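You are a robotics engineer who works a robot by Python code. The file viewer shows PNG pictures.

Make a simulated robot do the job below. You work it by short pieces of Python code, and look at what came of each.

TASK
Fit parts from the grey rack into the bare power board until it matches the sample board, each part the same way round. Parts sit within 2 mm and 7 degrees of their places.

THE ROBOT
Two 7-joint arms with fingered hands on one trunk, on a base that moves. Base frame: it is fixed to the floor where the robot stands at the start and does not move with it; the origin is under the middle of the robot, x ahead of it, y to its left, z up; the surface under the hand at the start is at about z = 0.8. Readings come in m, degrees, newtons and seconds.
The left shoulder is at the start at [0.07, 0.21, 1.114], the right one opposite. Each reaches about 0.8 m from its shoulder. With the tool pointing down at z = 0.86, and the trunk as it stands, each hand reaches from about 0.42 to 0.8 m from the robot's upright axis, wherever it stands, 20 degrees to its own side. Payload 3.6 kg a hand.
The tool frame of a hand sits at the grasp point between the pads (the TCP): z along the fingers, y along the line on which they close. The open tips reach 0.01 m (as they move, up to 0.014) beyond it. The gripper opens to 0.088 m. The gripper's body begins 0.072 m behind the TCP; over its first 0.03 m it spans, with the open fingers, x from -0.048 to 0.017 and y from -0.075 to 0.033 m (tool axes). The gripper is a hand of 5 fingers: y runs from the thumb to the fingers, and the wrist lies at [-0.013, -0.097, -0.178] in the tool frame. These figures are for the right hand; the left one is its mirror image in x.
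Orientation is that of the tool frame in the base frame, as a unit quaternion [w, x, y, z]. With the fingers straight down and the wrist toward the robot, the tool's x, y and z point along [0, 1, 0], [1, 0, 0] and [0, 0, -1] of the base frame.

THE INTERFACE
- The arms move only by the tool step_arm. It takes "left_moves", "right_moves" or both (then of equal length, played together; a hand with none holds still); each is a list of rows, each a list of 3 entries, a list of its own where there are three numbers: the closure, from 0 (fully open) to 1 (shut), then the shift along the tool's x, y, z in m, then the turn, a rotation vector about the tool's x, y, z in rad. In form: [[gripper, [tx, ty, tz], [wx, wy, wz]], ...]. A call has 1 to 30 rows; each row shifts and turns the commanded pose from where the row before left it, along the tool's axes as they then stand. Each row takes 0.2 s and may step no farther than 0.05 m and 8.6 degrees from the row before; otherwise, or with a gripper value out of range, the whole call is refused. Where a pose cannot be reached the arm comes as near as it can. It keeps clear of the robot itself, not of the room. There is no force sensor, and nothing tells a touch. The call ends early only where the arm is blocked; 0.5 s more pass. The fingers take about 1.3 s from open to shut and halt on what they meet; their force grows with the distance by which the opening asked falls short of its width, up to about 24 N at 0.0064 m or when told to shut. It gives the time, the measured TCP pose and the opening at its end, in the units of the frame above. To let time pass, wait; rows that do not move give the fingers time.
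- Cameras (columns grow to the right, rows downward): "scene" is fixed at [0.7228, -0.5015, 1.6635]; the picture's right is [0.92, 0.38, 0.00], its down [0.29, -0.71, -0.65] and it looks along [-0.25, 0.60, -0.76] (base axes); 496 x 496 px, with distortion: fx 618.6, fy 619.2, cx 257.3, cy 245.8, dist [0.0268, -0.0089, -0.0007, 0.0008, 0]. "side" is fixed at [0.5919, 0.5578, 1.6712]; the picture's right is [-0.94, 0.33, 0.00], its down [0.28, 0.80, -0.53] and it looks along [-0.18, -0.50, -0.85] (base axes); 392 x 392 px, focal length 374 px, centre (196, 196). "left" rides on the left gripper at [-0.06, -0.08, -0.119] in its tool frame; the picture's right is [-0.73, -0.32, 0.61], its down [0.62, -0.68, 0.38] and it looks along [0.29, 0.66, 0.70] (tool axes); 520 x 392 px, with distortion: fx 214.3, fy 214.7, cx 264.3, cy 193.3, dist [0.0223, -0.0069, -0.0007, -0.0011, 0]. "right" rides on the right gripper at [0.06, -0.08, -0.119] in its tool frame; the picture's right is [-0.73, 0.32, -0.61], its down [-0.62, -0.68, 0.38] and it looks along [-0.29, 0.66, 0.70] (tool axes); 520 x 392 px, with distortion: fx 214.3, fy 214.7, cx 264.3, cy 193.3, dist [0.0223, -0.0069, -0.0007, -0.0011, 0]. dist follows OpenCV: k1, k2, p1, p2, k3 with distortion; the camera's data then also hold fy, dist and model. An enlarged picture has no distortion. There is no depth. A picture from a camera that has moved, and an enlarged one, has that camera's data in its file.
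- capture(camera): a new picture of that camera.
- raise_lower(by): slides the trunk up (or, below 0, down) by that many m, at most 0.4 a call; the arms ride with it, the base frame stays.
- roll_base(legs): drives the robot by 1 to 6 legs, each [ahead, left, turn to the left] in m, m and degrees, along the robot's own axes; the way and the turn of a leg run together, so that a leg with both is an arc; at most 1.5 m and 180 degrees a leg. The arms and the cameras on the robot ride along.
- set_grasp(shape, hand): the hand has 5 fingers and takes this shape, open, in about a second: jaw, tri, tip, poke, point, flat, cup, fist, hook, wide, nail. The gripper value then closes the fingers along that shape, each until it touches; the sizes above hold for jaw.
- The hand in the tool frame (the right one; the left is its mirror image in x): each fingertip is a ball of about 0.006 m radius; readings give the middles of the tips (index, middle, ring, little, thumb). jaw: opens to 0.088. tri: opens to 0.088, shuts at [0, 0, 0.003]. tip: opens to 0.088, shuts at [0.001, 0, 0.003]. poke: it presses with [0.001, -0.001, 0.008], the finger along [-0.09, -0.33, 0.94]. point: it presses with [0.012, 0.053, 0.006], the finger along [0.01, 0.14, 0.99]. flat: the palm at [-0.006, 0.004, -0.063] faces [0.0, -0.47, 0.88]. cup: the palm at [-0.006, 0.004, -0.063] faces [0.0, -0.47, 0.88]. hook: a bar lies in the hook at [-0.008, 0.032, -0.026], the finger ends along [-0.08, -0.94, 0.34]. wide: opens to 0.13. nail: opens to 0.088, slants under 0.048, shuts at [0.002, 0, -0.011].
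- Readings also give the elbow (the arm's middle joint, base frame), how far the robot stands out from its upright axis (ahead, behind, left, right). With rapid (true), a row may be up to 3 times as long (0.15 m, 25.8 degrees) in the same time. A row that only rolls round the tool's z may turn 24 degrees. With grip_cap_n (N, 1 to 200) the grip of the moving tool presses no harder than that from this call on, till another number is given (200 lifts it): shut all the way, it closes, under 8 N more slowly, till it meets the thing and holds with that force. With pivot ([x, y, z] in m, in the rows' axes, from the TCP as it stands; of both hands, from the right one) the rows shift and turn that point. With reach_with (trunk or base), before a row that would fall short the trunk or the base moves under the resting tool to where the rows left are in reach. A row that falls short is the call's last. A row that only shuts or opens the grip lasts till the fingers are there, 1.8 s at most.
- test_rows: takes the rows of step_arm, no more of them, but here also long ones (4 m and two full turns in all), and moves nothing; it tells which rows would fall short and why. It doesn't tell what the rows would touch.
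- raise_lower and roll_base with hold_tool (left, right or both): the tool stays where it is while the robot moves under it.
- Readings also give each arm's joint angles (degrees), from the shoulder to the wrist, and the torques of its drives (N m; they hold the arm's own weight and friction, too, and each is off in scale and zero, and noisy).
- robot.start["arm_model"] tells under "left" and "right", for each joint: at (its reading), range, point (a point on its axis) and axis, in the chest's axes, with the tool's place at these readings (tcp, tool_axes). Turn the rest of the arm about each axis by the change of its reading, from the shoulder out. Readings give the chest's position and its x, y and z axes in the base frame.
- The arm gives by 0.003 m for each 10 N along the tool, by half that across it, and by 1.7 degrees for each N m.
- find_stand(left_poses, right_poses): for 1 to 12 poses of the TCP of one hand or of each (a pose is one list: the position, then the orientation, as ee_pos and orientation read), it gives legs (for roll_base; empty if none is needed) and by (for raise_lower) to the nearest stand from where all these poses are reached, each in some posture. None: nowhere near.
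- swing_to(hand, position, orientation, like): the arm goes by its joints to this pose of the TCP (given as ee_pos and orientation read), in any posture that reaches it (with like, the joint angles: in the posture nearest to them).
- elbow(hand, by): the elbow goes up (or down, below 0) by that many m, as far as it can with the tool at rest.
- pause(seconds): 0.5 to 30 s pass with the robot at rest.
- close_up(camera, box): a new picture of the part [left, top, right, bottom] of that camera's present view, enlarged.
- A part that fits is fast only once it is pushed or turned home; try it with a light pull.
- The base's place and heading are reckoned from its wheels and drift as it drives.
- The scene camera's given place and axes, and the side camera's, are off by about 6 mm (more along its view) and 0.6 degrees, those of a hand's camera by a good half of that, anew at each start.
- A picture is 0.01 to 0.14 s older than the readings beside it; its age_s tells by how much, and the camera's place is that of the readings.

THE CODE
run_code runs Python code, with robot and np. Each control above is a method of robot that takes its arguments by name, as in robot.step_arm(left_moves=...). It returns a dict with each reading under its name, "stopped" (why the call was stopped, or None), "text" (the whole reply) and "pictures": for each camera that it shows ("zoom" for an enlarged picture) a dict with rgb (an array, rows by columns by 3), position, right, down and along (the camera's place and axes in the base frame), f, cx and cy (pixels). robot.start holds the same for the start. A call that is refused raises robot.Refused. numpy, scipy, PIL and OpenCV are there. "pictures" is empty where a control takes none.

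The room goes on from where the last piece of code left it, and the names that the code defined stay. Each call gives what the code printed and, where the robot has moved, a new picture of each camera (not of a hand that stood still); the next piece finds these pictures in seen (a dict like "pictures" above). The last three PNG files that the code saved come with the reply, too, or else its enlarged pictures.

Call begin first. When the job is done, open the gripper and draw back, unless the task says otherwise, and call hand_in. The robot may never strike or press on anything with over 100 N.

Request:
begin()

```text
The code runs in /workdir/runs/start0.
time: 0.0
left_ee_pos: [0.5425, 0.1691, 1.044]
left_orientation: [-0.001, 0.707, 0.707, 0.0]
left_finger_gap: 0.0876
left_shape: jaw
left_fingertips: [[-0.0054, 0.0486, 0.0023], [0.0083, 0.0494, 0.003], [0.0229, 0.0504, 0.0002], [0.0364, 0.0477, -0.0153], [0.0, -0.0499, 0.001]]
left_joint angles: [105.2, 49.2, -88.6, 110.3, 71.1, -80.9, 62.5]
left_joint torques: [12.69, -0.46, 4.23, -1.84, -0.29, 0.21, 0.05]
left_elbow: [0.287, 0.4233, 1.1758]
right_ee_pos: [0.4842, -0.2996, 1.0634]
right_orientation: [-0.001, 0.708, 0.706, -0.001]
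right_finger_gap: 0.0875
right_shape: jaw
right_fingertips: [[0.0045, 0.0495, 0.0018], [-0.0092, 0.0502, 0.0029], [-0.0229, 0.0496, -0.0005], [-0.0367, 0.0473, -0.0162], [0.0001, -0.0501, 0.0011]]
right_joint angles: [-10.2, 127.8, 15.8, 119.1, 97.1, -46.1, 47.4]
right_joint torques: [8.15, 5.88, 3.59, -2.1, -0.14, 0.38, 0.02]
right_elbow: [0.1316, -0.4489, 1.2998]
trunk travel left (down, up): [-0.65, 0.29]
robot x, y, heading: [0.0037, 0.0, 0.1]
stands out: [0.607, 0.267, 0.487, 0.527]
chest position: [0.0035, -0.0001, 1.1138]
chest axes: [[1.0, 0.0, -0.0025], [0.0, 1.0, 0.0003], [0.0025, -0.0003, 1.0]]
at 0 s; pictures: scene, right, left, side
```

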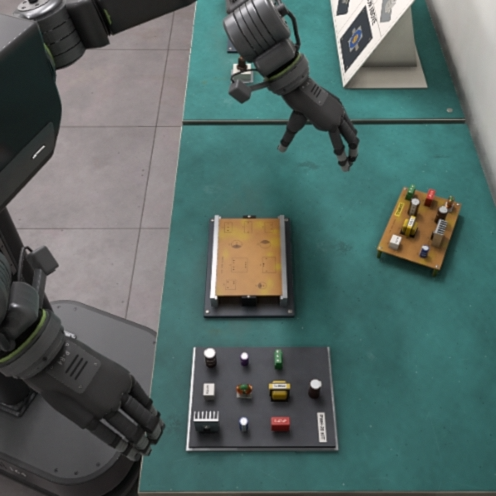

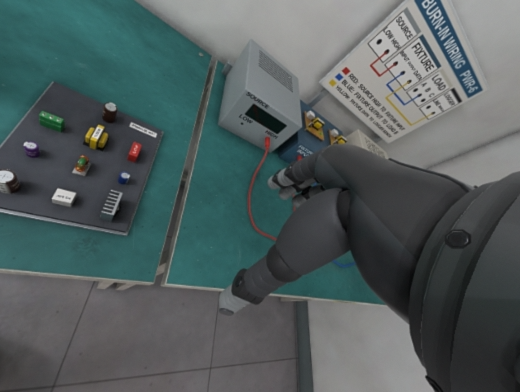

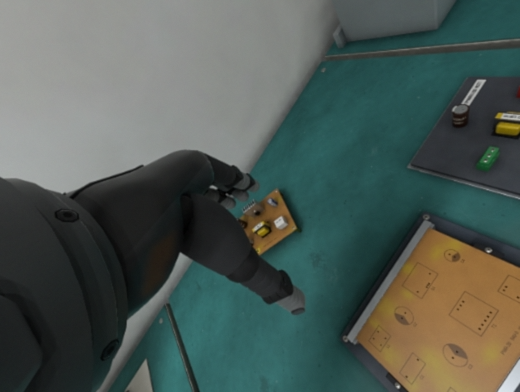

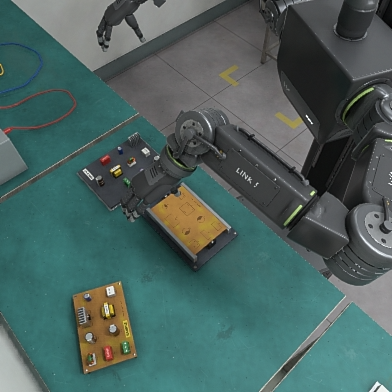

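```python
import numpy as np, cv2
from PIL import Image
print(robot.start.keys())
print(robot.start['arm_model'])
for k,v in robot.start['pictures'].items():
    print(k,{a:b for a,b in v.items() if a!='rgb'})
def cu(cam,box,name):
    r=robot.close_up(camera=cam,box=box)
    p=r['pictures']['zoom']
    Image.fromarray(p['rgb']).save(name+'.png')
    print(name,p['rgb'].shape,{a:b for a,b in p.items() if a!='rgb'})
    return p
Z={}
Z['s_sample']=cu('scene',[365,175,475,285],'s_sample')
Z['s_bare']=cu('scene',[195,205,310,320],'s_bare')
Z['s_rack']=cu('scene',[180,320,345,470],'s_rack')
```

```text
dict_keys(['stopped', 'text', 'time', 'left_ee_pos', 'left_orientation', 'left_finger_gap', 'left_shape', 'left_fingertips', 'left_joint angles', 'left_joint torques', 'left_elbow', 'right_ee_pos', 'right_orientation', 'right_finger_gap', 'right_shape', 'right_fingertips', 'right_joint angles', 'right_joint torques', 'right_elbow', 'trunk travel left (down, up)', 'robot x, y, heading', 'stands out', 'chest position', 'chest axes', 'pictures', 'arm_model'])
{'left': {'at': [105.16, 49.16, -88.57, 110.34, 71.15, -80.92, 62.54], 'range': [[-66.0, 170.0], [-23.0, 147.0], [-147.0, 147.0], [2.0, 144.0], [-164.0, 164.0], [-81.0, 81.0], [-172.0, 172.0]], 'point': [[0.0673, 0.1427, 0.0003], [0.0673, 0.2106, 0.0002], [0.1253, 0.2803, 0.0161], [0.2818, 0.4237, 0.0596], [0.3491, 0.3561, 0.0806], [0.4399, 0.1826, 0.1102], [0.4732, 0.1826, 0.0664]], 'axis': [[0.0, -1.0, 0.0003], [-0.2638, 0.0003, 0.9646], [-0.6308, -0.7566, -0.1723], [0.2819, -0.0166, -0.9593], [-0.4585, 0.8759, -0.1499], [-0.7065, -0.4616, -0.5365], [-0.6047, -0.0001, 0.7964]], 'slides': [False, False, False, False, False, False, False], 'tcp': [0.5374, 0.17, -0.0672], 'tool_axes': [[-0.0005, 1.0, -0.0003], [1.0, 0.0005,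 0.0036], [0.0036, -0.0003, -1.0]]}, 'right': {'at': [-10.25, 127.82, 15.78, 119.15, 97.11, -46.11, 47.39], 'range': [[-66.0, 170.0], [-23.0, 147.0], [-147.0, 147.0], [2.0, 144.0], [-164.0, 164.0], [-81.0, 81.0], [-172.0, 172.0]], 'point': [[0.0673, -0.142, 0.0004], [0.0673, -0.2099, 0.0004], [0.0772, -0.2826, 0.056], [0.129, -0.4474, 0.1869], [0.2209, -0.4157, 0.1789], [0.3809, -0.3107, 0.128], [0.4142, -0.3107, 0.0842]], 'axis': [[0.0, -1.0, 0.0003], [-0.9845, 0.0001, 0.1755], [0.1076, -0.7898, 0.6039], [-0.1343, 0.5903, 0.796], [0.8079, 0.5303, -0.2569], [0.586, -0.6769, 0.4454], [0.605, -0.0002, -0.7962]], 'slides': [False, False, False, False, False, False, False], 'tcp': [0.4785, -0.2981, -0.0494], 'tool_axes': [[0.0, 1.0, -0.0003], [1.0, 0.0, 0.004], [0.004, -0.0003, -1.0]]}}
scene {'position': array([ 0.7228, -0.5015,  1.6635]), 'right': array([0.9235, 0.3835, 0.    ]), 'down': array([ 0.2931, -0.7058, -0.645 ]), 'along': array([-0.2473,  0.5956, -0.7642]), 'f': 618.6, 'cx': 257.3, 'cy': 245.8, 'fy': 619.2, 'dist': array([ 0.0268, -0.0089, -0.0007,  0.0008,  0.    ]), 'model': 'radial', 'age_s': 0.036}
right {'position': array([ 0.4045, -0.2399,  1.181 ]), 'right': array([ 0.3231, -0.7263,  0.6067]), 'down': array([-0.6816, -0.6234, -0.3832]), 'along': array([ 0.6565, -0.2898, -0.6965]), 'f': 214.3, 'cx': 264.3, 'cy': 193.3, 'fy': 214.7, 'dist': array([ 0.0223, -0.0069, -0.0007, -0.0011,  0.    ]), 'model': 'radial', 'age_s': 0.023}
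left {'position': array([0.4627, 0.1103, 1.1638]), 'right': array([-0.3244, -0.725 , -0.6075]), 'down': array([-0.6819,  0.6243, -0.3811]), 'along': array([ 0.6557,  0.2907, -0.6969]), 'f': 214.3, 'cx': 264.3, 'cy': 193.3, 'fy': 214.7, 'dist': array([ 0.0223, -0.0069, -0.0007, -0.0011,  0.    ]), 'model': 'radial', 'age_s': 0.023}
side {'position': array([0.5919, 0.5578, 1.6712]), 'right': array([-0.9427,  0.3337,  0.    ]), 'down': array([ 0.2825,  0.7979, -0.5325]), 'along': array([-0.1777, -0.5019, -0.8465]), 'f': 374.4, 'cx': 196.0, 'cy': 196.0, 'age_s': 0.033}
s_sample (496, 496, 3) {'position': array([ 0.7228, -0.5015,  1.6635]), 'right': array([0.9235, 0.3835, 0.    ]), 'down': array([ 0.2931, -0.7058, -0.645 ]), 'along': array([-0.2473,  0.5956, -0.7642]), 'f': 2797.4, 'cx': -485.5, 'cy': 319.0, 'age_s': 0.036}
s_bare (496, 496, 3) {'position': array([ 0.7228, -0.5015,  1.6635]), 'right': array([0.9235, 0.3835, 0.    ]), 'down': array([ 0.2931, -0.7058, -0.645 ]), 'along': array([-0.2473,  0.5956, -0.7642]), 'f': 2668.4, 'cx': 268.6, 'cy': 175.9, 'age_s': 0.036}
s_rack (496, 496, 3) {'position': array([ 0.7228, -0.5015,  1.6635]), 'right': array([0.9235, 0.3835, 0.    ]), 'down': array([ 0.2931, -0.7058, -0.645 ]), 'along': array([-0.2473,  0.5956, -0.7642]), 'f': 1861.2, 'cx': 232.5, 'cy': -199.6, 'age_s': 0.036}
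at 0 s; pictures: s_sample.png, s_bare.png, s_rack.png
```

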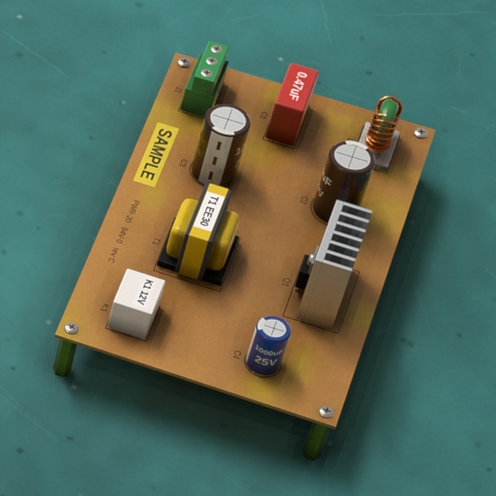

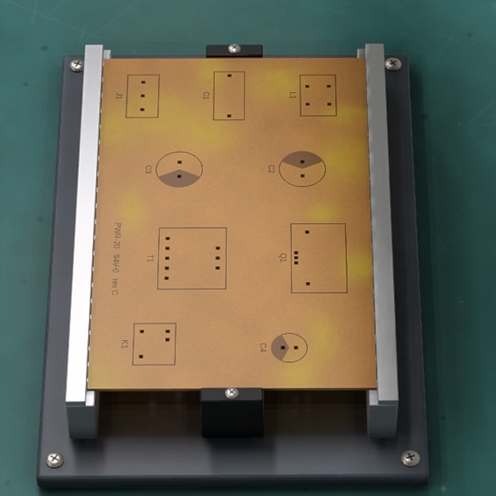

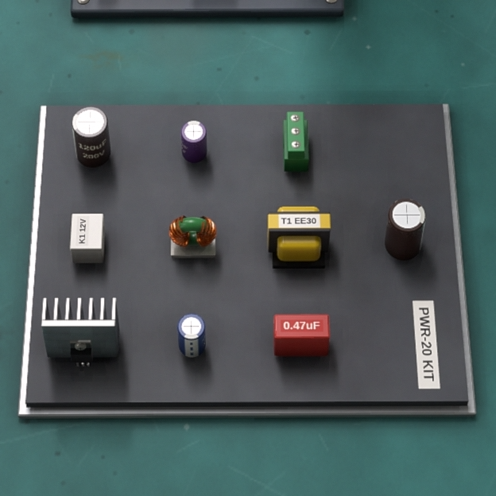

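```python
Z['d_sample']=cu('side',[60,275,160,375],'d_sample')
Z['s_sample1']=cu('scene',[390,180,470,250],'s_sample1')
Z['s_sample2']=cu('scene',[375,205,455,275],'s_sample2')
```

```text
d_sample (392, 392, 3) {'position': array([0.5919, 0.5578, 1.6712]), 'right': array([-0.9427,  0.3337,  0.    ]), 'down': array([ 0.2825,  0.7979, -0.5325]), 'along': array([-0.1777, -0.5019, -0.8465]), 'f': 1467.7, 'cx': 533.1, 'cy': -309.7, 'age_s': 0.033}
s_sample1 (496, 496, 3) {'position': array([ 0.7228, -0.5015,  1.6635]), 'right': array([0.9235, 0.3835, 0.    ]), 'down': array([ 0.2931, -0.7058, -0.645 ]), 'along': array([-0.2473,  0.5956, -0.7642]), 'f': 3858.1, 'cx': -825.7, 'cy': 439.3, 'age_s': 0.036}
s_sample2 (496, 496, 3) {'position': array([ 0.7228, -0.5015,  1.6635]), 'right': array([0.9235, 0.3835, 0.    ]), 'down': array([ 0.2931, -0.7058, -0.645 ]), 'along': array([-0.2473,  0.5956, -0.7642]), 'f': 3858.1, 'cx': -732.7, 'cy': 283.8, 'age_s': 0.036}
at 0 s; pictures: d_sample.png, s_sample1.png, s_sample2.png
```

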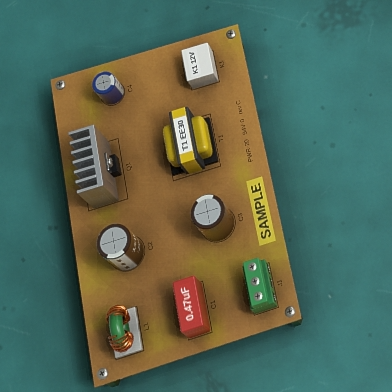

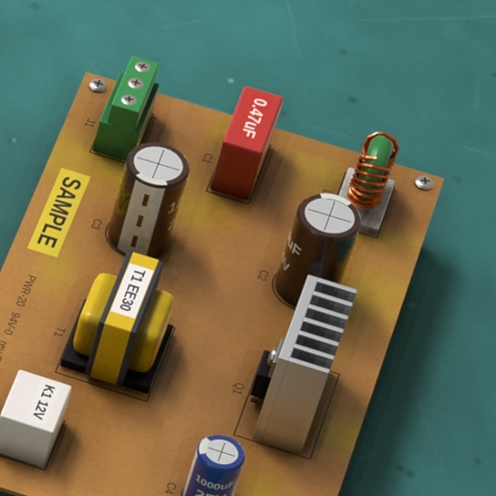

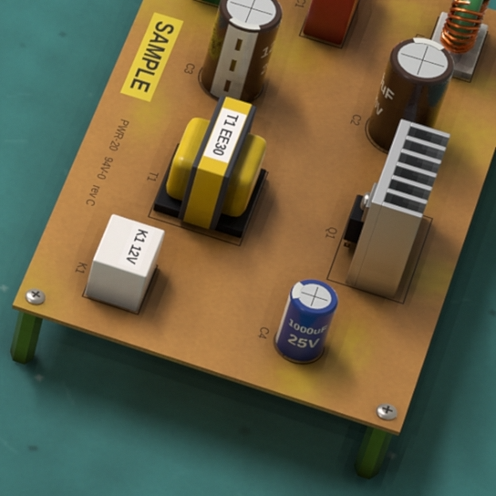

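```python
Z['d_rack']=cu('side',[72,125,172,225],'d_rack')
Z['s_rack1']=cu('scene',[185,345,270,440],'s_rack1')
Z['s_rack2']=cu('scene',[250,345,335,440],'s_rack2')
```

```text
d_rack (392, 392, 3) {'position': array([0.5919, 0.5578, 1.6712]), 'right': array([-0.9427,  0.3337,  0.    ]), 'down': array([ 0.2825,  0.7979, -0.5325]), 'along': array([-0.1777, -0.5019, -0.8465]), 'f': 1467.7, 'cx': 486.1, 'cy': 278.3, 'age_s': 0.033}
s_rack1 (496, 496, 3) {'position': array([ 0.7228, -0.5015,  1.6635]), 'right': array([0.9235, 0.3835, 0.    ]), 'down': array([ 0.2931, -0.7058, -0.645 ]), 'along': array([-0.2473,  0.5956, -0.7642]), 'f': 3243.2, 'cx': 404.0, 'cy': -519.6, 'age_s': 0.036}
s_rack2 (496, 496, 3) {'position': array([ 0.7228, -0.5015,  1.6635]), 'right': array([0.9235, 0.3835, 0.    ]), 'down': array([ 0.2931, -0.7058, -0.645 ]), 'along': array([-0.2473,  0.5956, -0.7642]), 'f': 3240.4, 'cx': 63.9, 'cy': -518.7, 'age_s': 0.036}
at 0 s; pictures: d_rack.png, s_rack1.png, s_rack2.png
```

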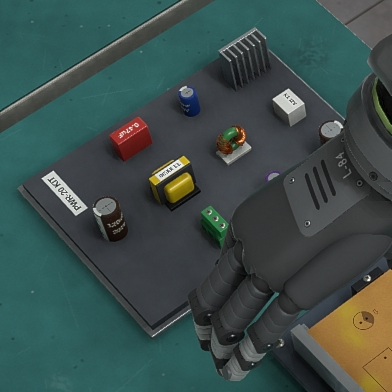

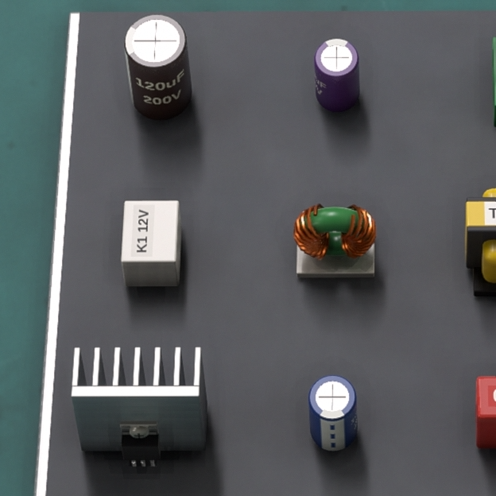

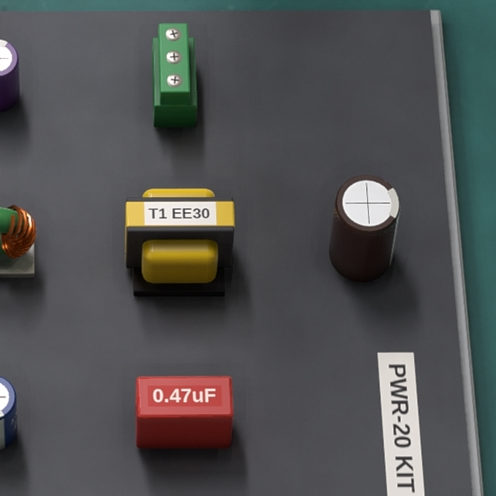

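```python
from scipy.spatial.transform import Rotation as Rot
from scipy.optimize import least_squares
np.set_printoptions(precision=4,suppress=True,linewidth=160)
def camR(p): return np.stack([p['right'],p['down'],p['along']],1)
def ray(p,uv):
    u,v=uv
    fy=p.get('fy',p['f'])
    if 'dist' in p and p['dist'] is not None:
        K=np.array([[p['f'],0,p['cx']],[0,fy,p['cy']],[0,0,1.]])
        x,y=cv2.undistortPoints(np.array([[[u,v]]],float),K,np.array(p['dist']))[0,0]
    else:
        x,y=(u-p['cx'])/p['f'],(v-p['cy'])/fy
    d=camR(p)@np.array([x,y,1.]); return np.array(p['position']),d/np.linalg.norm(d)
def onz(p,uv,z):
    o,d=ray(p,uv); return o+d*(z-o[2])/d[2]
def tri(*obs):
    A=np.zeros((3,3));b=np.zeros(3);rs=[]
    for p,uv in obs:
        o,d=ray(p,uv);M=np.eye(3)-np.outer(d,d);A+=M;b+=M@o;rs.append((o,M))
    X=np.linalg.solve(A,b)
    return X,[round(float(np.linalg.norm(M@(X-o)))*1000,2) for o,M in rs]
def proj(p,X):
    X=np.atleast_2d(X);c=(X-p['position'])@camR(p)
    x=c[:,0]/c[:,2];y=c[:,1]/c[:,2]
    if 'dist' in p and p['dist'] is not None:
        k1,k2,p1,p2,k3=p['dist'];r2=x*x+y*y;s=1+k1*r2+k2*r2**2+k3*r2**3
        x,y=x*s+2*p1*x*y+p2*(r2+2*x*x),y*s+p1*(r2+2*y*y)+2*p2*x*y
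    return np.stack([p['cx']+p['f']*x,p['cy']+p.get('fy',p['f'])*y],1)
print('sample screws')
for a,b in [((183,62),(290,311)),((420,132),(103,373)),((326,411),(60,85)),((71,328),(231,34))]:
    print(tri((Z['s_sample'],a),(Z['d_sample'],b)))
print('sample tops')
for n,a,b in [('C4',(273,328),(104,81)),('C3',(228,119),(207,211)),('C2',(352,156),(112,242)),('J1',(211,60),(255,281)),('K1',(139,290),(195,60)),('T1',(209,210),(184,135)),('C1',(299,88),(186,304))]:
    print(n,tri((Z['s_sample'],a),(Z['d_sample'],b)))
print('rack tops')
for n,a,b in [('big',(408,214),(105,207)),('red',(302,324),(128,131)),('blue',(191,326),(186,93)),('K1',(86,231),(291,101)),('T1',(299,220),(170,170)),('big2',(89,122),(331,130))]:
    print(n,tri((Z['s_rack'],a),(Z['d_rack'],b)))
for uv in [(76,65),(393,64),(410,459),(54,460)]: print(onz(Z['s_bare'],uv,0.81))
for uv in [(103,58),(365,58),(378,388),(87,390)]: print(onz(Z['s_bare'],uv,0.84))
```

```text
sample screws
(array([0.6641, 0.3854, 0.833 ]), [4.42, 4.42])
(array([0.7637, 0.3825, 0.8336]), [4.14, 4.14])
(array([0.7589, 0.2229, 0.8325]), [4.21, 4.21])
(array([0.659 , 0.2257, 0.832 ]), [4.21, 4.21])
sample tops
C4 (array([0.7311, 0.237 , 0.853 ]), [4.09, 4.09])
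C3 (array([0.6906, 0.3287, 0.863 ]), [4.32, 4.32])
C2 (array([0.7407, 0.3276, 0.8632]), [4.7, 4.7])
J1 (array([0.6759, 0.3692, 0.8534]), [4.36, 4.36])
K1 (array([0.68  , 0.2403, 0.8484]), [4.77, 4.77])
T1 (array([0.6946, 0.2831, 0.8571]), [4.01, 4.01])
C1 (array([0.7127, 0.3681, 0.8526]), [4.26, 4.26])
rack tops
big (array([ 0.6414, -0.0734,  0.8463]), [4.21, 4.21])
red (array([ 0.613 , -0.1413,  0.8364]), [4.2, 4.2])
blue (array([ 0.5654, -0.1622,  0.8362]), [4.44, 4.44])
K1 (array([ 0.4958, -0.1344,  0.8298]), [3.07, 3.07])
T1 (array([ 0.5926, -0.0939,  0.8407]), [3.92, 3.92])
big2 (array([ 0.4768, -0.0867,  0.8458]), [4.04, 4.04])
[0.3453 0.1898 0.81  ]
[0.4721 0.2431 0.81  ]
[0.5513 0.0531 0.81  ]
[0.4252 0.0002 0.81  ]
[0.3673 0.1734 0.84  ]
[0.4688 0.2156 0.84  ]
[0.5348 0.0592 0.84  ]
[0.4335 0.0161 0.84  ]
at 0 s; pictures: none, as the robot has not moved
```

```python
R0=np.array([[0,1,0],[1,0,0],[0,0,-1.]])
def Rz(deg): return Rot.from_euler('z',deg,degrees=True).as_matrix()
def Ryaw(psi): return Rz(psi)@R0
def q2R(q): return Rot.from_quat([q[1],q[2],q[3],q[0]]).as_matrix()
def R2q(R):
    q=Rot.from_matrix(R).as_quat(); return [float(q[3]),float(q[0]),float(q[1]),float(q[2])]
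last=dict(robot.start)
def pose(h,r=None):
    r=r or last
    return np.array(r[h+'_ee_pos'],float),q2R(r[h+'_orientation'])
def mkrows(p0,Ra,p1,Rb,g,step=0.04,ang=8.0,n=None):
    rv=Rot.from_matrix(Ra.T@Rb).as_rotvec()
    if n is None: n=max(1,int(np.ceil(np.linalg.norm(p1-p0)/step-1e-9)),int(np.ceil(np.degrees(np.linalg.norm(rv))/ang-1e-9)))
    rows=[];R=Ra.copy();dR=Rot.from_rotvec(rv/n).as_matrix()
    for i in range(n):
        rows.append([float(g),[float(a) for a in R.T@(p1-p0)/n],[float(a) for a in rv/n]]);R=R@dR
    return rows
p,R=pose('right')
r=robot.test_rows(right_moves=mkrows(p,R,np.array([0.45,0.116,0.87]),Ryaw(112),0))
print(r)
print(robot.find_stand(right_poses=[[0.45,0.116,0.87]+R2q(Ryaw(22))]))
```

```text
{'stopped': None, 'text': 'right hand would fall short: row 11, 12, 13, 14, 15 (row 11: joint 1, 2 at its end (1 is at the shoulder); short by 0.024 m and 6.0 degrees; another posture of the arm reaches the last pose; with reach_with the robot looks for a place from which the rows are in reach)\nright fingertips at the last pose, as now bent (base frame): [[0.424, 0.161, 0.867], [0.437, 0.167, 0.866], [0.45, 0.172, 0.869], [0.463, 0.175, 0.885], [0.466, 0.071, 0.868]]', 'right hand would fall short': 'row 11, 12, 13, 14, 15 (row 11: joint 1, 2 at its end (1 is at the shoulder); short by 0.024 m and 6.0 degrees; another posture of the arm reaches the last pose; with reach_with the robot looks for a place from which the rows are in reach)', 'right fingertips at the last pose, as now bent (base frame)': [[0.424, 0.161, 0.867], [0.437, 0.167, 0.866], [0.45, 0.172, 0.869], [0.463, 0.175, 0.885], [0.466, 0.071, 0.868]], 'pictures': {}}
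{'stopped': None, 'text': 'legs: []\nby: 0.0', 'legs': [], 'by': 0.0, 'pictures': {}}
at 0 s; pictures: scene, side
```

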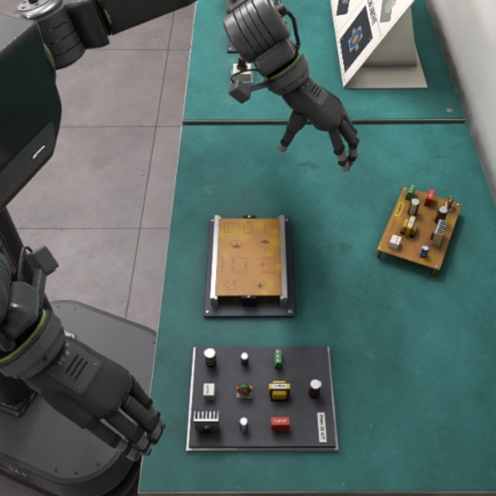

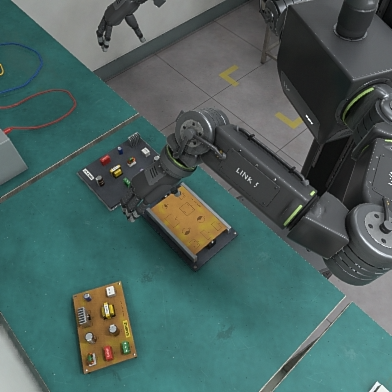

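```python
AM=robot.start['arm_model']
def fk(h,q,chest=None,full=False):
    m=AM[h];R=np.eye(3);t=np.zeros(3);pts=[]
    for i in range(7):
        a=np.array(m['axis'][i]);a=a/np.linalg.norm(a);p=np.array(m['point'][i])
        pts.append(R@p+t)
        Ri=Rot.from_rotvec(a*np.radians(q[i]-m['at'][i])).as_matrix()
        t=t+R@(p-Ri@p);R=R@Ri
    c=np.array(last['chest position']) if chest is None else chest
    P=R@np.array(m['tcp'])+t+c;RR=R@np.array(m['tool_axes']).T
    if full: return P,RR,np.array(pts)+c
    return P,RR
def ik(h,P,R,q0,chest=None,margin=2):
    rg=np.array(AM[h]['range'],float);lo,hi=rg[:,0]+margin,rg[:,1]-margin
    def f(q):
        p,r=fk(h,q,chest)
        return np.r_[(p-P)*1000,Rot.from_matrix(r@R.T).as_rotvec()*200,(q-q0)*0.002]
    s=least_squares(f,np.clip(q0,lo+.1,hi-.1),bounds=(lo,hi),max_nfev=60)
    return s.x,np.linalg.norm(s.fun[:6])
import time
t0=time.time()
for h in ['right','left']:
  for nm,P in [('rack',[0.56,-0.11,0.83]),('board',[0.45,0.116,0.86])]:
    out=[]
    for psi in [-158,-113,-68,-23,22,67,112,157]:
        r=robot.find_stand(**{h+'_poses':[P+R2q(Ryaw(psi))]})
        out.append((psi,r.get('legs'),r.get('by')))
    print(h,nm,out)
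print(time.time()-t0)
```

```text
right rack [(-158, [[0.15, 0.0, 0.0]], 0.0), (-113, [[0.075, 0.075, 0.0]], 0.0), (-68, [], -0.1), (-23, [], 0.0), (22, [], 0.0), (67, [], 0.0), (112, [[0.075, 0.0, 0.0]], 0.0), (157, [[0.15, 0.0, 0.0]], 0.0)]
right board [(-158, [[0.15, 0.075, 0.0]], 0.0), (-113, [[0.075, 0.15, 0.0]], 0.0), (-68, [[0.0, 0.075, 0.0]], 0.0), (-23, [], 0.0), (22, [], 0.0), (67, [], 0.0), (112, [[0.0, 0.075, 0.0]], 0.0), (157, [[0.075, 0.075, 0.0]], 0.0)]
left rack [(-158, [[0.15, -0.15, 0.0]], 0.0), (-113, [[0.15, 0.0, 0.0]], 0.0), (-68, [[0.075, 0.0, 0.0]], 0.0), (-23, [[0.0, -0.075, 0.0]], 0.0), (22, [[0.075, 0.0, 0.0]], 0.0), (67, [[0.15, -0.075, 0.0]], 0.0), (112, [[0.15, -0.15, 0.0]], 0.0), (157, [[0.225, -0.075, 0.0]], 0.0)]
left board [(-158, [], -0.1), (-113, [], 0.0), (-68, [], 0.0), (-23, [], 0.0), (22, [], 0.0), (67, [], 0.0), (112, [], 0.0), (157, [[0.075, 0.0, 0.0]], 0.0)]
7.8809685707092285
at 0 s; pictures: scene, side
```

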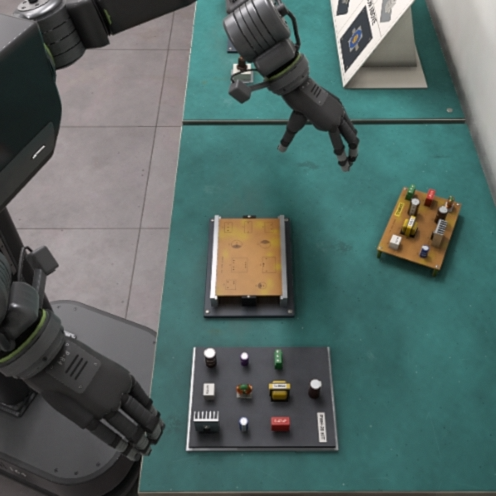

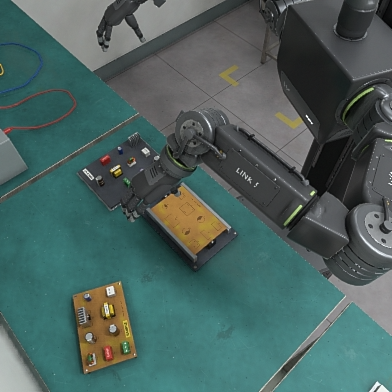

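```python
bx=np.array([np.cos(np.radians(22.5)),np.sin(np.radians(22.5)),0]);by=np.array([-bx[1],bx[0],0])
for uv in [(185,60),(160,300),(140,490)]:
    X=onz(robot.start['pictures']['scene'],uv,0.8);print('edge',X,X@bx,X@by)
for uv in [(100,300),(140,325),(155,340)]:
    X=onz(robot.start['pictures']['scene'],uv,0.25);print('base',X,X@bx,X@by)
# fast fk
def rodr(a,th):
    K=np.array([[0,-a[2],a[1]],[a[2],0,-a[0]],[-a[1],a[0],0]]);return np.eye(3)+np.sin(th)*K+(1-np.cos(th))*K@K
AX={h:np.array(AM[h]['axis'])/np.linalg.norm(AM[h]['axis'],axis=1)[:,None] for h in AM}
def fkj(h,q):
    m=AM[h];R=np.eye(3);t=np.zeros(3);pts=[];axs=[]
    for i in range(7):
        a=AX[h][i];p=np.array(m['point'][i]);pts.append(R@p+t);axs.append(R@a)
        Ri=rodr(a,np.radians(q[i]-m['at'][i]));t=t+R@(p-Ri@p);R=R@Ri
    P=R@np.array(m['tcp'])+t;RR=R@np.array(m['tool_axes']).T
    pts=np.array(pts);axs=np.array(axs)
    J=np.vstack([np.cross(axs,P-pts).T,axs.T])
    return P,RR,J,pts
def ikc(h,P,R,q0,margin=3,it=60):
    rg=np.array(AM[h]['range'],float);lo,hi=rg[:,0]+margin,rg[:,1]-margin
    q=np.clip(np.array(q0,float),lo,hi);W=np.array([1,1,1,.2,.2,.2])
    for k in range(it):
        p,r,J,pts=fkj(h,q);e=np.r_[P-p,cv2.Rodrigues(R@r.T)[0].ravel()]*W
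        if np.linalg.norm(e)<2e-4: break
        Jw=J*W[:,None];free=np.ones(7,bool)
        for _ in range(3):
            Jf=Jw*free;dq=np.degrees(Jf.T@np.linalg.solve(Jf@Jf.T+1e-4*np.eye(6),e))
            bad=((q<=lo+1e-6)&(dq<0))|((q>=hi-1e-6)&(dq>0))
            if not bad.any(): break
            free&=~bad
        dq*=min(1,20/max(1e-9,np.abs(dq).max()));q=np.clip(q+dq,lo,hi)
    return q,np.linalg.norm(e),pts
q0=np.array(last['right_joint angles'])
def scan(ahead,left,dz,head=22.5):
    Rb=Rz(head);c=ahead*bx+left*by+np.array([0,0,1.114+dz]);res=[]
    for nm,P in [('rack',np.array([0.56,-0.11,0.83])),('board',np.array([0.45,0.116,0.86]))]:
        q,e,_=ikc('right',Rb.T@(P-c),Rb.T@Ryaw(22.5),q0);ok=[]
        for sg in (1,-1):
            qq=q.copy();lim=0
            for d in range(10,181,10):
                qq,e,pts=ikc('right',Rb.T@(P-c),Rb.T@Ryaw(22.5+sg*d),qq,it=25)
                if e>1e-3: break
                lim=d
            ok.append(sg*lim)
        res.append((nm,ok))
    return res
t0=time.time()
for dz in [0.1,0,-0.1]:
  for a in [-0.05,0,0.05]:
    for l in [-0.05,0,0.07]:
        print(dz,a,l,scan(a,l,dz))
print(time.time()-t0)
```

```text
edge [0.0537 0.6503 0.8   ] 0.29844887853708196 0.5802640031140709
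edge [ 0.3368 -0.0032  0.8   ] 0.3099049679253537 -0.13187386506259116
edge [ 0.4626 -0.293   0.8   ] 0.31523910903791796 -0.44769742362545717
base [-0.0631  0.2503  0.25  ] 0.03753286671859306 0.25537458241527017
base [0.0803 0.2209 0.25  ] 0.15874260539759028 0.17336188349405773
base [0.1403 0.195  0.25  ] 0.20421656538917576 0.1265308613920735
0.1 -0.05 -0.05 [('rack', [0, 0]), ('board', [0, 0])]
0.1 -0.05 0 [('rack', [0, 0]), ('board', [0, 0])]
0.1 -0.05 0.07 [('rack', [0, 0]), ('board', [0, 0])]
0.1 0 -0.05 [('rack', [0, 0]), ('board', [0, 0])]
0.1 0 0 [('rack', [0, 0]), ('board', [0, 0])]
0.1 0 0.07 [('rack', [0, 0]), ('board', [0, 0])]
0.1 0.05 -0.05 [('rack', [0, 0]), ('board', [0, 0])]
0.1 0.05 0 [('rack', [0, 0]), ('board', [0, 0])]
0.1 0.05 0.07 [('rack', [40, -20]), ('board', [0, 0])]
0 -0.05 -0.05 [('rack', [80, -40]), ('board', [0, 0])]
0 -0.05 0 [('rack', [80, -60]), ('board', [0, 0])]
0 -0.05 0.07 [('rack', [60, -80]), ('board', [0, 0])]
0 0 -0.05 [('rack', [110, -50]), ('board', [0, 0])]
0 0 0 [('rack', [110, -80]), ('board', [0, 0])]
0 0 0.07 [('rack', [90, -110]), ('board', [100, 0])]
0 0.05 -0.05 [('rack', [140, -60]), ('board', [0, 0])]
0 0.05 0 [('rack', [150, -90]), ('board', [0, 0])]
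0 0.05 0.07 [('rack', [150, -50]), ('board', [120, 0])]
-0.1 -0.05 -0.05 [('rack', [100, -60]), ('board', [0, 0])]
-0.1 -0.05 0 [('rack', [100, -70]), ('board', [0, 0])]
-0.1 -0.05 0.07 [('rack', [90, -90]), ('board', [100, -20])]
-0.1 0 -0.05 [('rack', [120, -60]), ('board', [0, 0])]
-0.1 0 0 [('rack', [110, -80]), ('board', [100, 0])]
-0.1 0 0.07 [('rack', [100, -100]), ('board', [130, -20])]
-0.1 0.05 -0.05 [('rack', [140, -60]), ('board', [0, 0])]
-0.1 0.05 0 [('rack', [130, -80]), ('board', [120, 0])]
-0.1 0.05 0.07 [('rack', [90, -110]), ('board', [140, -20])]
5.992053985595703
at 0 s; pictures: none, as the robot has not moved
```

```python
rng=np.random.default_rng(0)
def ikmulti(h,P,R,n=8,seeds=()):
    rg=np.array(AM[h]['range'],float);sol=[]
    for s in list(seeds)+[rng.uniform(rg[:,0],rg[:,1]) for _ in range(n)]:
        q,e,pts=ikc(h,P,R,s,it=40)
        if e<1e-3: sol.append((q,pts[3]))
    return sol
c=np.array([0,0,1.114])
for P,psi in [([0.45,0.116,0.86],22.5),([0.45,0.116,0.86],-23),([0.45,0.116,0.86],67),([0.56,-0.11,0.83],22.5),([0.56,-0.11,0.83],-68)]:
    print(P,psi)
    for q,el in ikmulti('right',np.array(P)-c,Ryaw(psi),12,[q0]): print('  ',q.round(),el.round(2))
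```

```text
[0.45, 0.116, 0.86] 22.5
   [  84.    8.  -98.  104. -135.   75.  -98.] [ 0.37 -0.22 -0.04]
   [  87.    7. -101.  104. -133.   73.  -96.] [ 0.37 -0.22 -0.02]
[0.45, 0.116, 0.86] -23
   [ 116.  -20. -128.   91.   86.  -68.  132.] [ 0.33 -0.08  0.11]
   [ 114.  -18. -126.   91.   84.  -71.  132.] [ 0.33 -0.09  0.1 ]
   [ 116.  -20. -128.   91.  -94.   68.  -48.] [ 0.33 -0.08  0.11]
[0.45, 0.116, 0.86] 67
   [ 123.   -9. -144.   99.  -31.   -1.  166.] [ 0.33 -0.14  0.15]
   [ 79.  16. -91.  99.  66. -52.  22.] [ 0.36 -0.26 -0.06]
[0.56, -0.11, 0.83] 22.5
   [ 102.   35. -127.  101.   55.  -36.   68.] [ 0.33 -0.37  0.04]
   [ 113.   25. -144.  101. -129.   25.  -96.] [ 0.34 -0.33  0.09]
   [ 110.   29. -138.  101.   54.  -29.   77.] [ 0.34 -0.34  0.07]
[0.56, -0.11, 0.83] -68
   [ 105.    5. -135.   81.   89.  -78.  140.] [ 0.37 -0.22  0.06]
   [ 110.   -0. -144.   81.  -83.   71.  -40.] [ 0.36 -0.19  0.08]
   [ 105.    5. -135.   81.   89.  -78.  140.] [ 0.37 -0.22  0.06]
   [ 105.    5. -136.   81.   89.  -78.  140.] [ 0.37 -0.22  0.06]
at 0 s; pictures: none, as the robot has not moved
```

```python
qB=np.array([100,35,-115,101,60,-50,62.])
def scan(ahead,left,dz,head=22.5,pts_=None):
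    Rb=Rz(head);c=ahead*bx+left*by+np.array([0,0,1.114+dz]);res=[]
    for nm,P in pts_ or [('rack',np.array([0.56,-0.11,0.83])),('board',np.array([0.45,0.116,0.86]))]:
        q,e,_=ikc('right',Rb.T@(P-c),Rb.T@Ryaw(22.5),qB);ok=[]
        if e>1e-3: res.append((nm,None));continue
        for sg in (1,-1):
            qq=q.copy();lim=0
            for d in range(10,181,10):
                qq,e,pts=ikc('right',Rb.T@(P-c),Rb.T@Ryaw(22.5+sg*d),qq,it=25)
                if e>1e-3: break
                lim=d
            ok.append(sg*lim)
        res.append((nm,ok))
    return res
for head in [0,22.5]:
 for dz in [0,-0.1]:
  for a in [-0.03,0.02]:
    for l in [0,0.07,0.14]:
        print(head,dz,a,l,scan(a,l,dz,head))
```

```text
0 0 -0.03 0 [('rack', [90, -100]), ('board', [120, -50])]
0 0 -0.03 0.07 [('rack', [80, -100]), ('board', [120, -70])]
0 0 -0.03 0.14 [('rack', [60, -100]), ('board', [110, -90])]
0 0 0.02 0 [('rack', [110, -110]), ('board', [140, -50])]
0 0 0.02 0.07 [('rack', [90, -110]), ('board', [130, -80])]
0 0 0.02 0.14 [('rack', [80, -110]), ('board', [130, -110])]
0 -0.1 -0.03 0 [('rack', [90, -90]), ('board', [110, -50])]
0 -0.1 -0.03 0.07 [('rack', [70, -90]), ('board', [110, -70])]
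0 -0.1 -0.03 0.14 [('rack', [60, -90]), ('board', [100, -90])]
0 -0.1 0.02 0 [('rack', [100, -100]), ('board', [120, -60])]
0 -0.1 0.02 0.07 [('rack', [90, -100]), ('board', [120, -80])]
0 -0.1 0.02 0.14 [('rack', [70, -100]), ('board', [110, -100])]
22.5 0 -0.03 0 [('rack', [120, -80]), ('board', [150, -90])]
22.5 0 -0.03 0.07 [('rack', [100, -80]), ('board', [150, -90])]
22.5 0 -0.03 0.14 [('rack', [80, -90]), ('board', [140, -80])]
22.5 0 0.02 0 [('rack', [130, -60]), ('board', [170, -100])]
22.5 0 0.02 0.07 [('rack', [110, -60]), ('board', [170, -90])]
22.5 0 0.02 0.14 [('rack', [90, -70]), ('board', [160, -90])]
22.5 -0.1 -0.03 0 [('rack', [100, -60]), ('board', [130, -80])]
22.5 -0.1 -0.03 0.07 [('rack', [90, -60]), ('board', [130, -80])]
22.5 -0.1 -0.03 0.14 [('rack', [70, -60]), ('board', [120, -70])]
22.5 -0.1 0.02 0 [('rack', [110, -40]), ('board', [150, -90])]
22.5 -0.1 0.02 0.07 [('rack', [90, -40]), ('board', [140, -90])]
22.5 -0.1 0.02 0.14 [('rack', [80, -40]), ('board', [130, -70])]
at 0 s; pictures: none, as the robot has not moved
```

```python
rk={'C2':(89,122),'J1':(295,130),'K1':(86,231),'L1':(192,222),'T1':(299,220),'C3':(408,214),'Q1':(80,315),'C4':(191,326),'C1':(302,324)}
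bd={'J1':(143,95),'C1':(229,95),'L1':(318,95),'C3':(179,169),'C2':(302,169),'T1':(192,258),'Q1':(319,258),'K1':(154,344),'C4':(289,348)}
RK0={k:onz(Z['s_rack'],v,0.838) for k,v in rk.items()}
BD0={k:onz(Z['s_bare'],v,0.84) for k,v in bd.items()}
for k in rk: print(k,RK0[k],BD0[k])
for head,a,l,dz in [(22.5,0,0.03,0),(15,0.01,0.05,0),(15,0.01,0.05,0.03),(10,0.02,0.08,0)]:
    print(head,a,l,dz)
    for k in rk:
        print('  ',k,scan(a,l,dz,head,[('r',RK0[k]*[1,1,0]+[0,0,0.825]),('r',RK0[k]*[1,1,0]+[0,0,0.91]),('b',BD0[k]+[0,0,0.015]),('b',BD0[k]+[0,0,0.07])]))
```

```text
C2 [ 0.4703 -0.0829  0.838 ] [0.4674 0.1489 0.84  ]
J1 [ 0.5683 -0.0471  0.838 ] [0.3914 0.1609 0.84  ]
K1 [ 0.4949 -0.1381  0.838 ] [0.4481 0.0456 0.84  ]
L1 [ 0.5405 -0.1139  0.838 ] [0.4584 0.1887 0.84  ]
T1 [ 0.5883 -0.0929  0.838 ] [0.4447 0.0897 0.84  ]
C3 [ 0.6363 -0.0695  0.838 ] [0.4214 0.1298 0.84  ]
Q1 [ 0.5109 -0.1783  0.838 ] [0.4908 0.1089 0.84  ]
C4 [ 0.5613 -0.1633  0.838 ] [0.4966 0.0637 0.84  ]
C1 [ 0.609  -0.1424  0.838 ] [0.4243 0.1745 0.84  ]
22.5 0 0.03 0
   C2 [('r', [160, -30]), ('r', [130, 0]), ('b', [150, -90]), ('b', [140, -80])]
   J1 [('r', [120, -80]), ('r', [110, -70]), ('b', [180, -90]), ('b', [170, -100])]
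   K1 [('r', [130, -40]), ('r', [110, -20]), ('b', [170, -80]), ('b', [160, -100])]
   L1 [('r', [130, -60]), ('r', [110, -40]), ('b', [150, -80]), ('b', [140, -80])]
   T1 [('r', [110, -80]), ('r', [100, -60]), ('b', [170, -90]), ('b', [160, -100])]
   C3 [('r', [90, -90]), ('r', [90, -80]), ('b', [180, -90]), ('b', [160, -100])]
   Q1 [('r', [120, -50]), ('r', [90, -120]), ('b', [150, -90]), ('b', [140, -80])]
   C4 [('r', [110, -70]), ('r', [90, -40]), ('b', [150, -90]), ('b', [140, -80])]
   C1 [('r', [100, -90]), ('r', [90, -60]), ('b', [160, -90]), ('b', [150, -90])]
15 0.01 0.05 0
   C2 [('r', [150, -50]), ('r', [130, -50]), ('b', [140, -90]), ('b', [140, -90])]
   J1 [('r', [110, -100]), ('r', [110, -80]), ('b', [170, -100]), ('b', [160, -100])]
   K1 [('r', [130, -60]), ('r', [110, -40]), ('b', [170, -100]), ('b', [150, -100])]
   L1 [('r', [120, -90]), ('r', [110, -70]), ('b', [140, -80]), ('b', [130, -80])]
   T1 [('r', [100, -100]), ('r', [100, -80]), ('b', [160, -100]), ('b', [150, -100])]
   C3 [('r', [90, -100]), ('r', [80, -80]), ('b', [170, -100]), ('b', [150, -100])]
   Q1 [('r', [120, -60]), ('r', [100, -50]), ('b', [140, -90]), ('b', [130, -90])]
   C4 [('r', [100, -90]), ('r', [90, -70]), ('b', [140, -100]), ('b', [130, -90])]
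   C1 [('r', [90, -100]), ('r', [80, -80]), ('b', [150, -90]), ('b', [150, -90])]
15 0.01 0.05 0.03
   C2 [('r', [160, -60]), ('r', [140, -50]), ('b', [150, -90]), ('b', [140, -90])]
   J1 [('r', [120, -100]), ('r', [110, -90]), ('b', [180, -90]), ('b', [170, -100])]
   K1 [('r', [140, -70]), ('r', [120, -50]), ('b', [170, -90]), ('b', [160, -100])]
   L1 [('r', [120, -100]), ('r', [110, -70]), ('b', [140, -80]), ('b', [140, -80])]
   T1 [('r', [100, -100]), ('r', [100, -90]), ('b', [170, -100]), ('b', [160, -110])]
   C3 [('r', [90, -100]), ('r', [80, -90]), ('b', [170, -100]), ('b', [160, -110])]
   Q1 [('r', [120, -70]), ('r', [100, -50]), ('b', [140, -90]), ('b', [140, -90])]
   C4 [('r', [110, -100]), ('r', [100, -70]), ('b', [140, -100]), ('b', [140, -90])]
   C1 [('r', [90, -110]), ('r', [90, -90]), ('b', [160, -90]), ('b', [150, -90])]
10 0.02 0.08 0
   C2 [('r', [140, -80]), ('r', [120, -70]), ('b', [140, -100]), ('b', [130, -90])]
   J1 [('r', [100, -100]), ('r', [100, -90]), ('b', [170, -100]), ('b', [160, -100])]
   K1 [('r', [120, -80]), ('r', [100, -60]), ('b', [160, -110]), ('b', [140, -110])]
   L1 [('r', [110, -100]), ('r', [100, -80]), ('b', [140, -80]), ('b', [130, -80])]
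   T1 [('r', [90, -100]), ('r', [90, -90]), ('b', [160, -110]), ('b', [140, -110])]
   C3 [('r', [80, -100]), ('r', [80, -90]), ('b', [160, -110]), ('b', [150, -110])]
   Q1 [('r', [110, -80]), ('r', [90, -60]), ('b', [130, -100]), ('b', [130, -90])]
   C4 [('r', [90, -100]), ('r', [90, -80]), ('b', [130, -100]), ('b', [130, -100])]
   C1 [('r', [80, -110]), ('r', [80, -90]), ('b', [150, -90]), ('b', [140, -90])]
at 0 s; pictures: none, as the robot has not moved
```

```python
def do(fn,**k):
    global last
    r=getattr(robot,fn)(**k)
    if 'right_ee_pos' in r: last=r
    if r.get('stopped'): print('STOPPED',fn,r['stopped'])
    return r
r=do('roll_base',legs=[[-0.012,0.05,0],[0,0,15]])
r=do('raise_lower',by=0.03)
print(r['text'])
```

```text
time: 3.0
left_ee_pos: [0.4675, 0.3556, 1.0738]
left_orientation: [-0.002, 0.607, 0.795, -0.002]
left_finger_gap: 0.0876
left_shape: jaw
left_fingertips: [[-0.0054, 0.0486, 0.0023], [0.0083, 0.0494, 0.003], [0.0229, 0.0504, 0.0002], [0.0364, 0.0477, -0.0153], [0.0, -0.0499, 0.001]]
left_joint angles: [105.2, 49.1, -88.6, 110.2, 71.2, -81.0, 62.5]
left_joint torques: [12.96, -0.94, 4.2, -1.36, -0.27, 0.14, 0.06]
left_elbow: [0.1506, 0.5328, 1.2023]
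right_ee_pos: [0.5308, -0.1096, 1.0912]
right_orientation: [-0.001, 0.606, 0.795, -0.001]
right_finger_gap: 0.0875
right_shape: jaw
right_fingertips: [[0.0045, 0.0495, 0.0018], [-0.0092, 0.0502, 0.0029], [-0.0229, 0.0496, -0.0005], [-0.0367, 0.0473, -0.0162], [0.0001, -0.0501, 0.0011]]
right_joint angles: [-10.2, 127.8, 15.8, 119.1, 97.3, -46.2, 47.3]
right_joint torques: [8.63, 5.7, 3.68, -2.09, -0.03, 0.31, -0.01]
right_elbow: [0.2326, -0.3457, 1.3282]
trunk travel left (down, up): [-0.68, 0.26]
robot x, y, heading: [-0.0139, 0.0494, 15.5]
stands out: [0.607, 0.267, 0.487, 0.527]
chest position: [-0.0097, 0.0513, 1.1432]
chest axes: [[0.9647, 0.2633, -0.0026], [-0.2633, 0.9647, 0.0003], [0.0026, 0.0004, 1.0]]
at 3 s; pictures: scene, right, left, side
```

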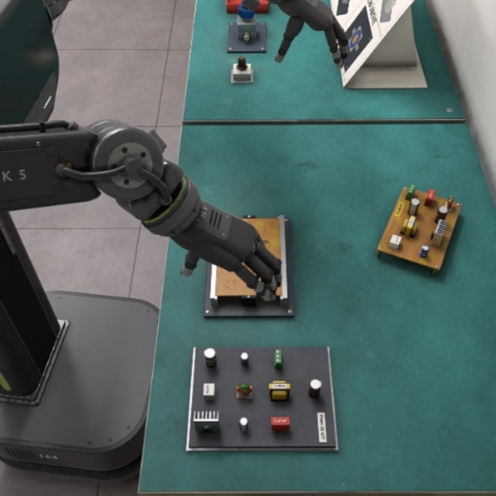

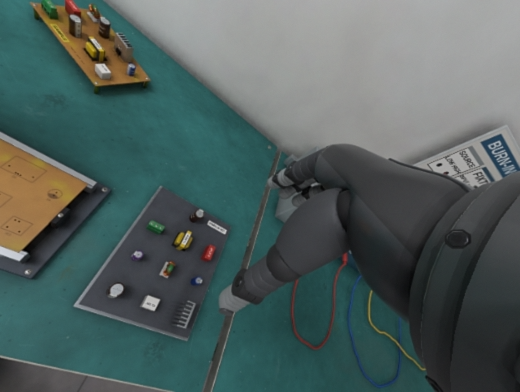

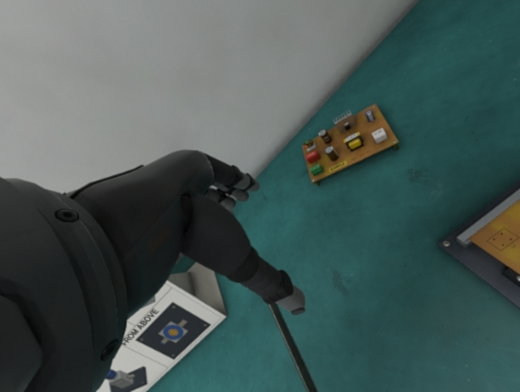

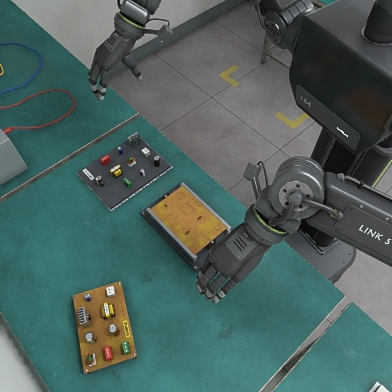

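```python
def cu(cam,box,name,save=True):
    r=robot.close_up(camera=cam,box=[int(round(b)) for b in box])
    p=r['pictures']['zoom'];p['cam']=cam
    if cam in('left','right'): p['tool']=pose(cam)
    if save: Image.fromarray(p['rgb']).save(name+'.png')
    Z[name]=p
    return p
G={'left':0.0,'right':0.0}
def move(h,P=None,R=None,g=None,step=0.04,ang=8.0,n=None,hold=0,**k):
    p0,Ra=pose(h)
    P=p0 if P is None else np.array(P,float);R=Ra if R is None else R
    if g is not None: G[h]=g
    rows=mkrows(p0,Ra,P,R,G[h],step,ang,n)+[[G[h],[0,0,0],[0,0,0]]]*hold
    for i in range(0,len(rows),30):
        r=do('step_arm',**{h+'_moves':rows[i:i+30]},**k)
        if r.get('stopped'): break
    p,Rr=pose(h)
    return (p-P)*1000,np.degrees(Rot.from_matrix(Rr@R.T).as_rotvec())
def test(h,P,R):
    p0,Ra=pose(h);r=robot.test_rows(**{h+'_moves':mkrows(p0,Ra,np.array(P,float),R,G[h])[:30]});return r['text'].split('\n')[0]
cu('side',[72,125,182,215],'d_rack')
cu('side',[138,175,242,279],'d_bare')
print(test('left',[0.62,0.36,0.96],Ryaw(15)))
print(move('left',[0.62,0.38,0.96],Ryaw(15)))
print(last['text'])
```

```text
every row is in reach
(array([-2.1, -0.1,  0.6]), array([ 0.2516, -0.0486,  0.1143]))
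time: 4.6
left_ee_pos: [0.6179, 0.3799, 0.9606]
left_orientation: [-0.001, 0.608, 0.794, 0.002]
left_finger_gap: 0.0877
left_shape: jaw
left_fingertips: [[-0.0054, 0.0486, 0.0023], [0.0083, 0.0494, 0.003], [0.0229, 0.0504, 0.0002], [0.0364, 0.0477, -0.0153], [0.0, -0.0499, 0.001]]
left_joint angles: [95.1, 27.7, -100.7, 68.2, 69.9, -57.0, 49.1]
left_joint torques: [16.58, -0.2, 3.59, -1.69, -0.22, 0.26, 0.07]
left_elbow: [0.2454, 0.4604, 1.1654]
right_ee_pos: [0.5306, -0.1097, 1.0916]
right_orientation: [-0.001, 0.606, 0.795, -0.001]
right_finger_gap: 0.0875
right_shape: jaw
right_fingertips: [[0.0045, 0.0495, 0.0018], [-0.0092, 0.0502, 0.0029], [-0.0229, 0.0496, -0.0005], [-0.0367, 0.0473, -0.0162], [0.0001, -0.0501, 0.0011]]
right_joint angles: [-10.2, 127.7, 15.5, 119.5, 96.6, -45.9, 47.8]
right_joint torques: [7.42, 5.81, 3.79, -2.34, -0.08, 0.41, 0.0]
right_elbow: [0.2304, -0.3463, 1.3327]
left joints allow a turn about the tool's z of: [60.0, -60.0]
trunk travel left (down, up): [-0.68, 0.26]
robot x, y, heading: [-0.0139, 0.0494, 15.5]
stands out: [0.76, 0.267, 0.399, 0.528]
chest position: [-0.0091, 0.0516, 1.1464]
chest axes: [[0.9647, 0.2634, -0.0027], [-0.2634, 0.9647, 0.0005], [0.0027, 0.0002, 1.0]]
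at 5 s; pictures: scene, left, side, d_rack.png, d_bare.png
```

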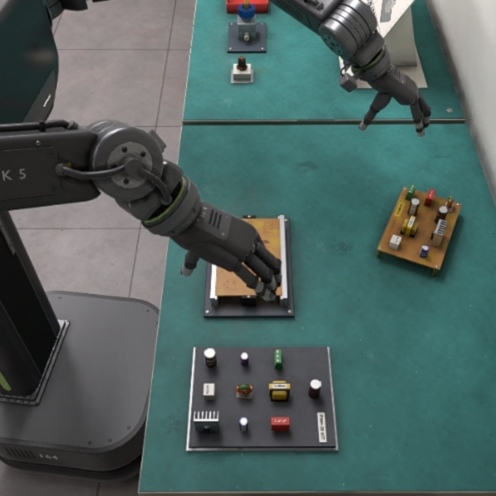

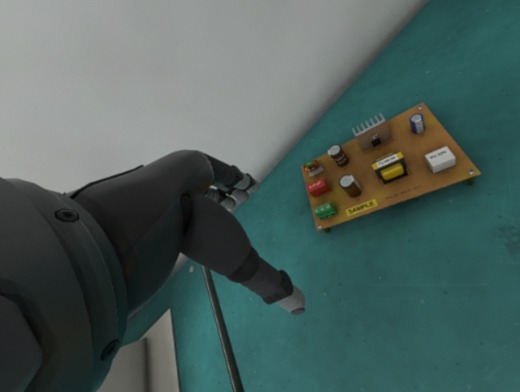

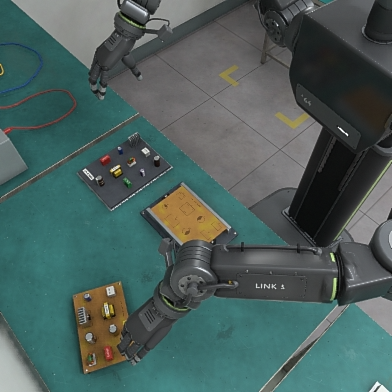

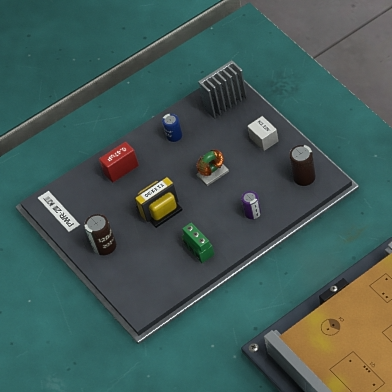

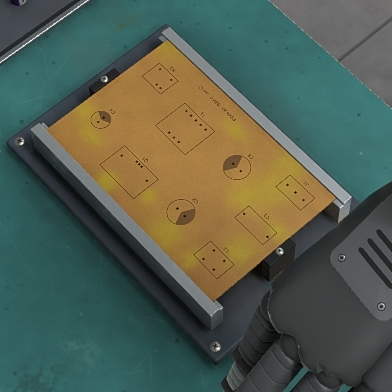

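```python
cu('left',[295,140,395,235],'l_s1');cu('left',[350,100,480,200],'l_s2')
print(Z['l_s1']['rgb'].shape)
```

```text
(392, 520, 3)
at 5 s; pictures: l_s1.png, l_s2.png
```

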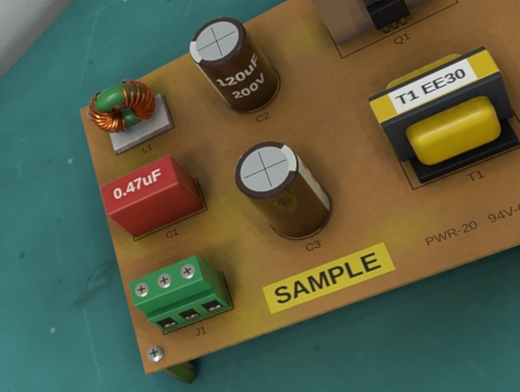

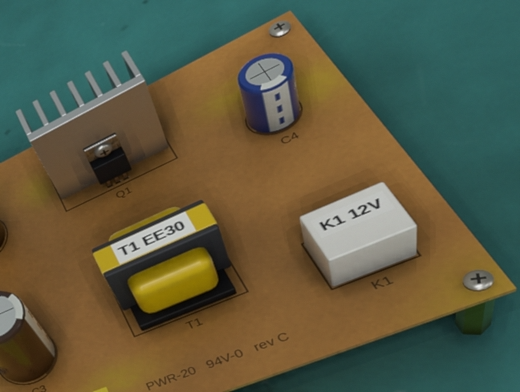

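```python
print(move('left',[0.42,0.50,1.09],Ryaw(15)))
cu('right',[135,195,225,265],'r_k1');cu('right',[95,245,205,335],'r_k2')
cu('side',[100,160,165,200],'d_k3')
```

```text
(array([-0.9,  4.2, -0.8]), array([-0.2093, -0.2728, -0.0463]))
at 7 s; pictures: scene, left, side, r_k1.png, r_k2.png, d_k3.png
```

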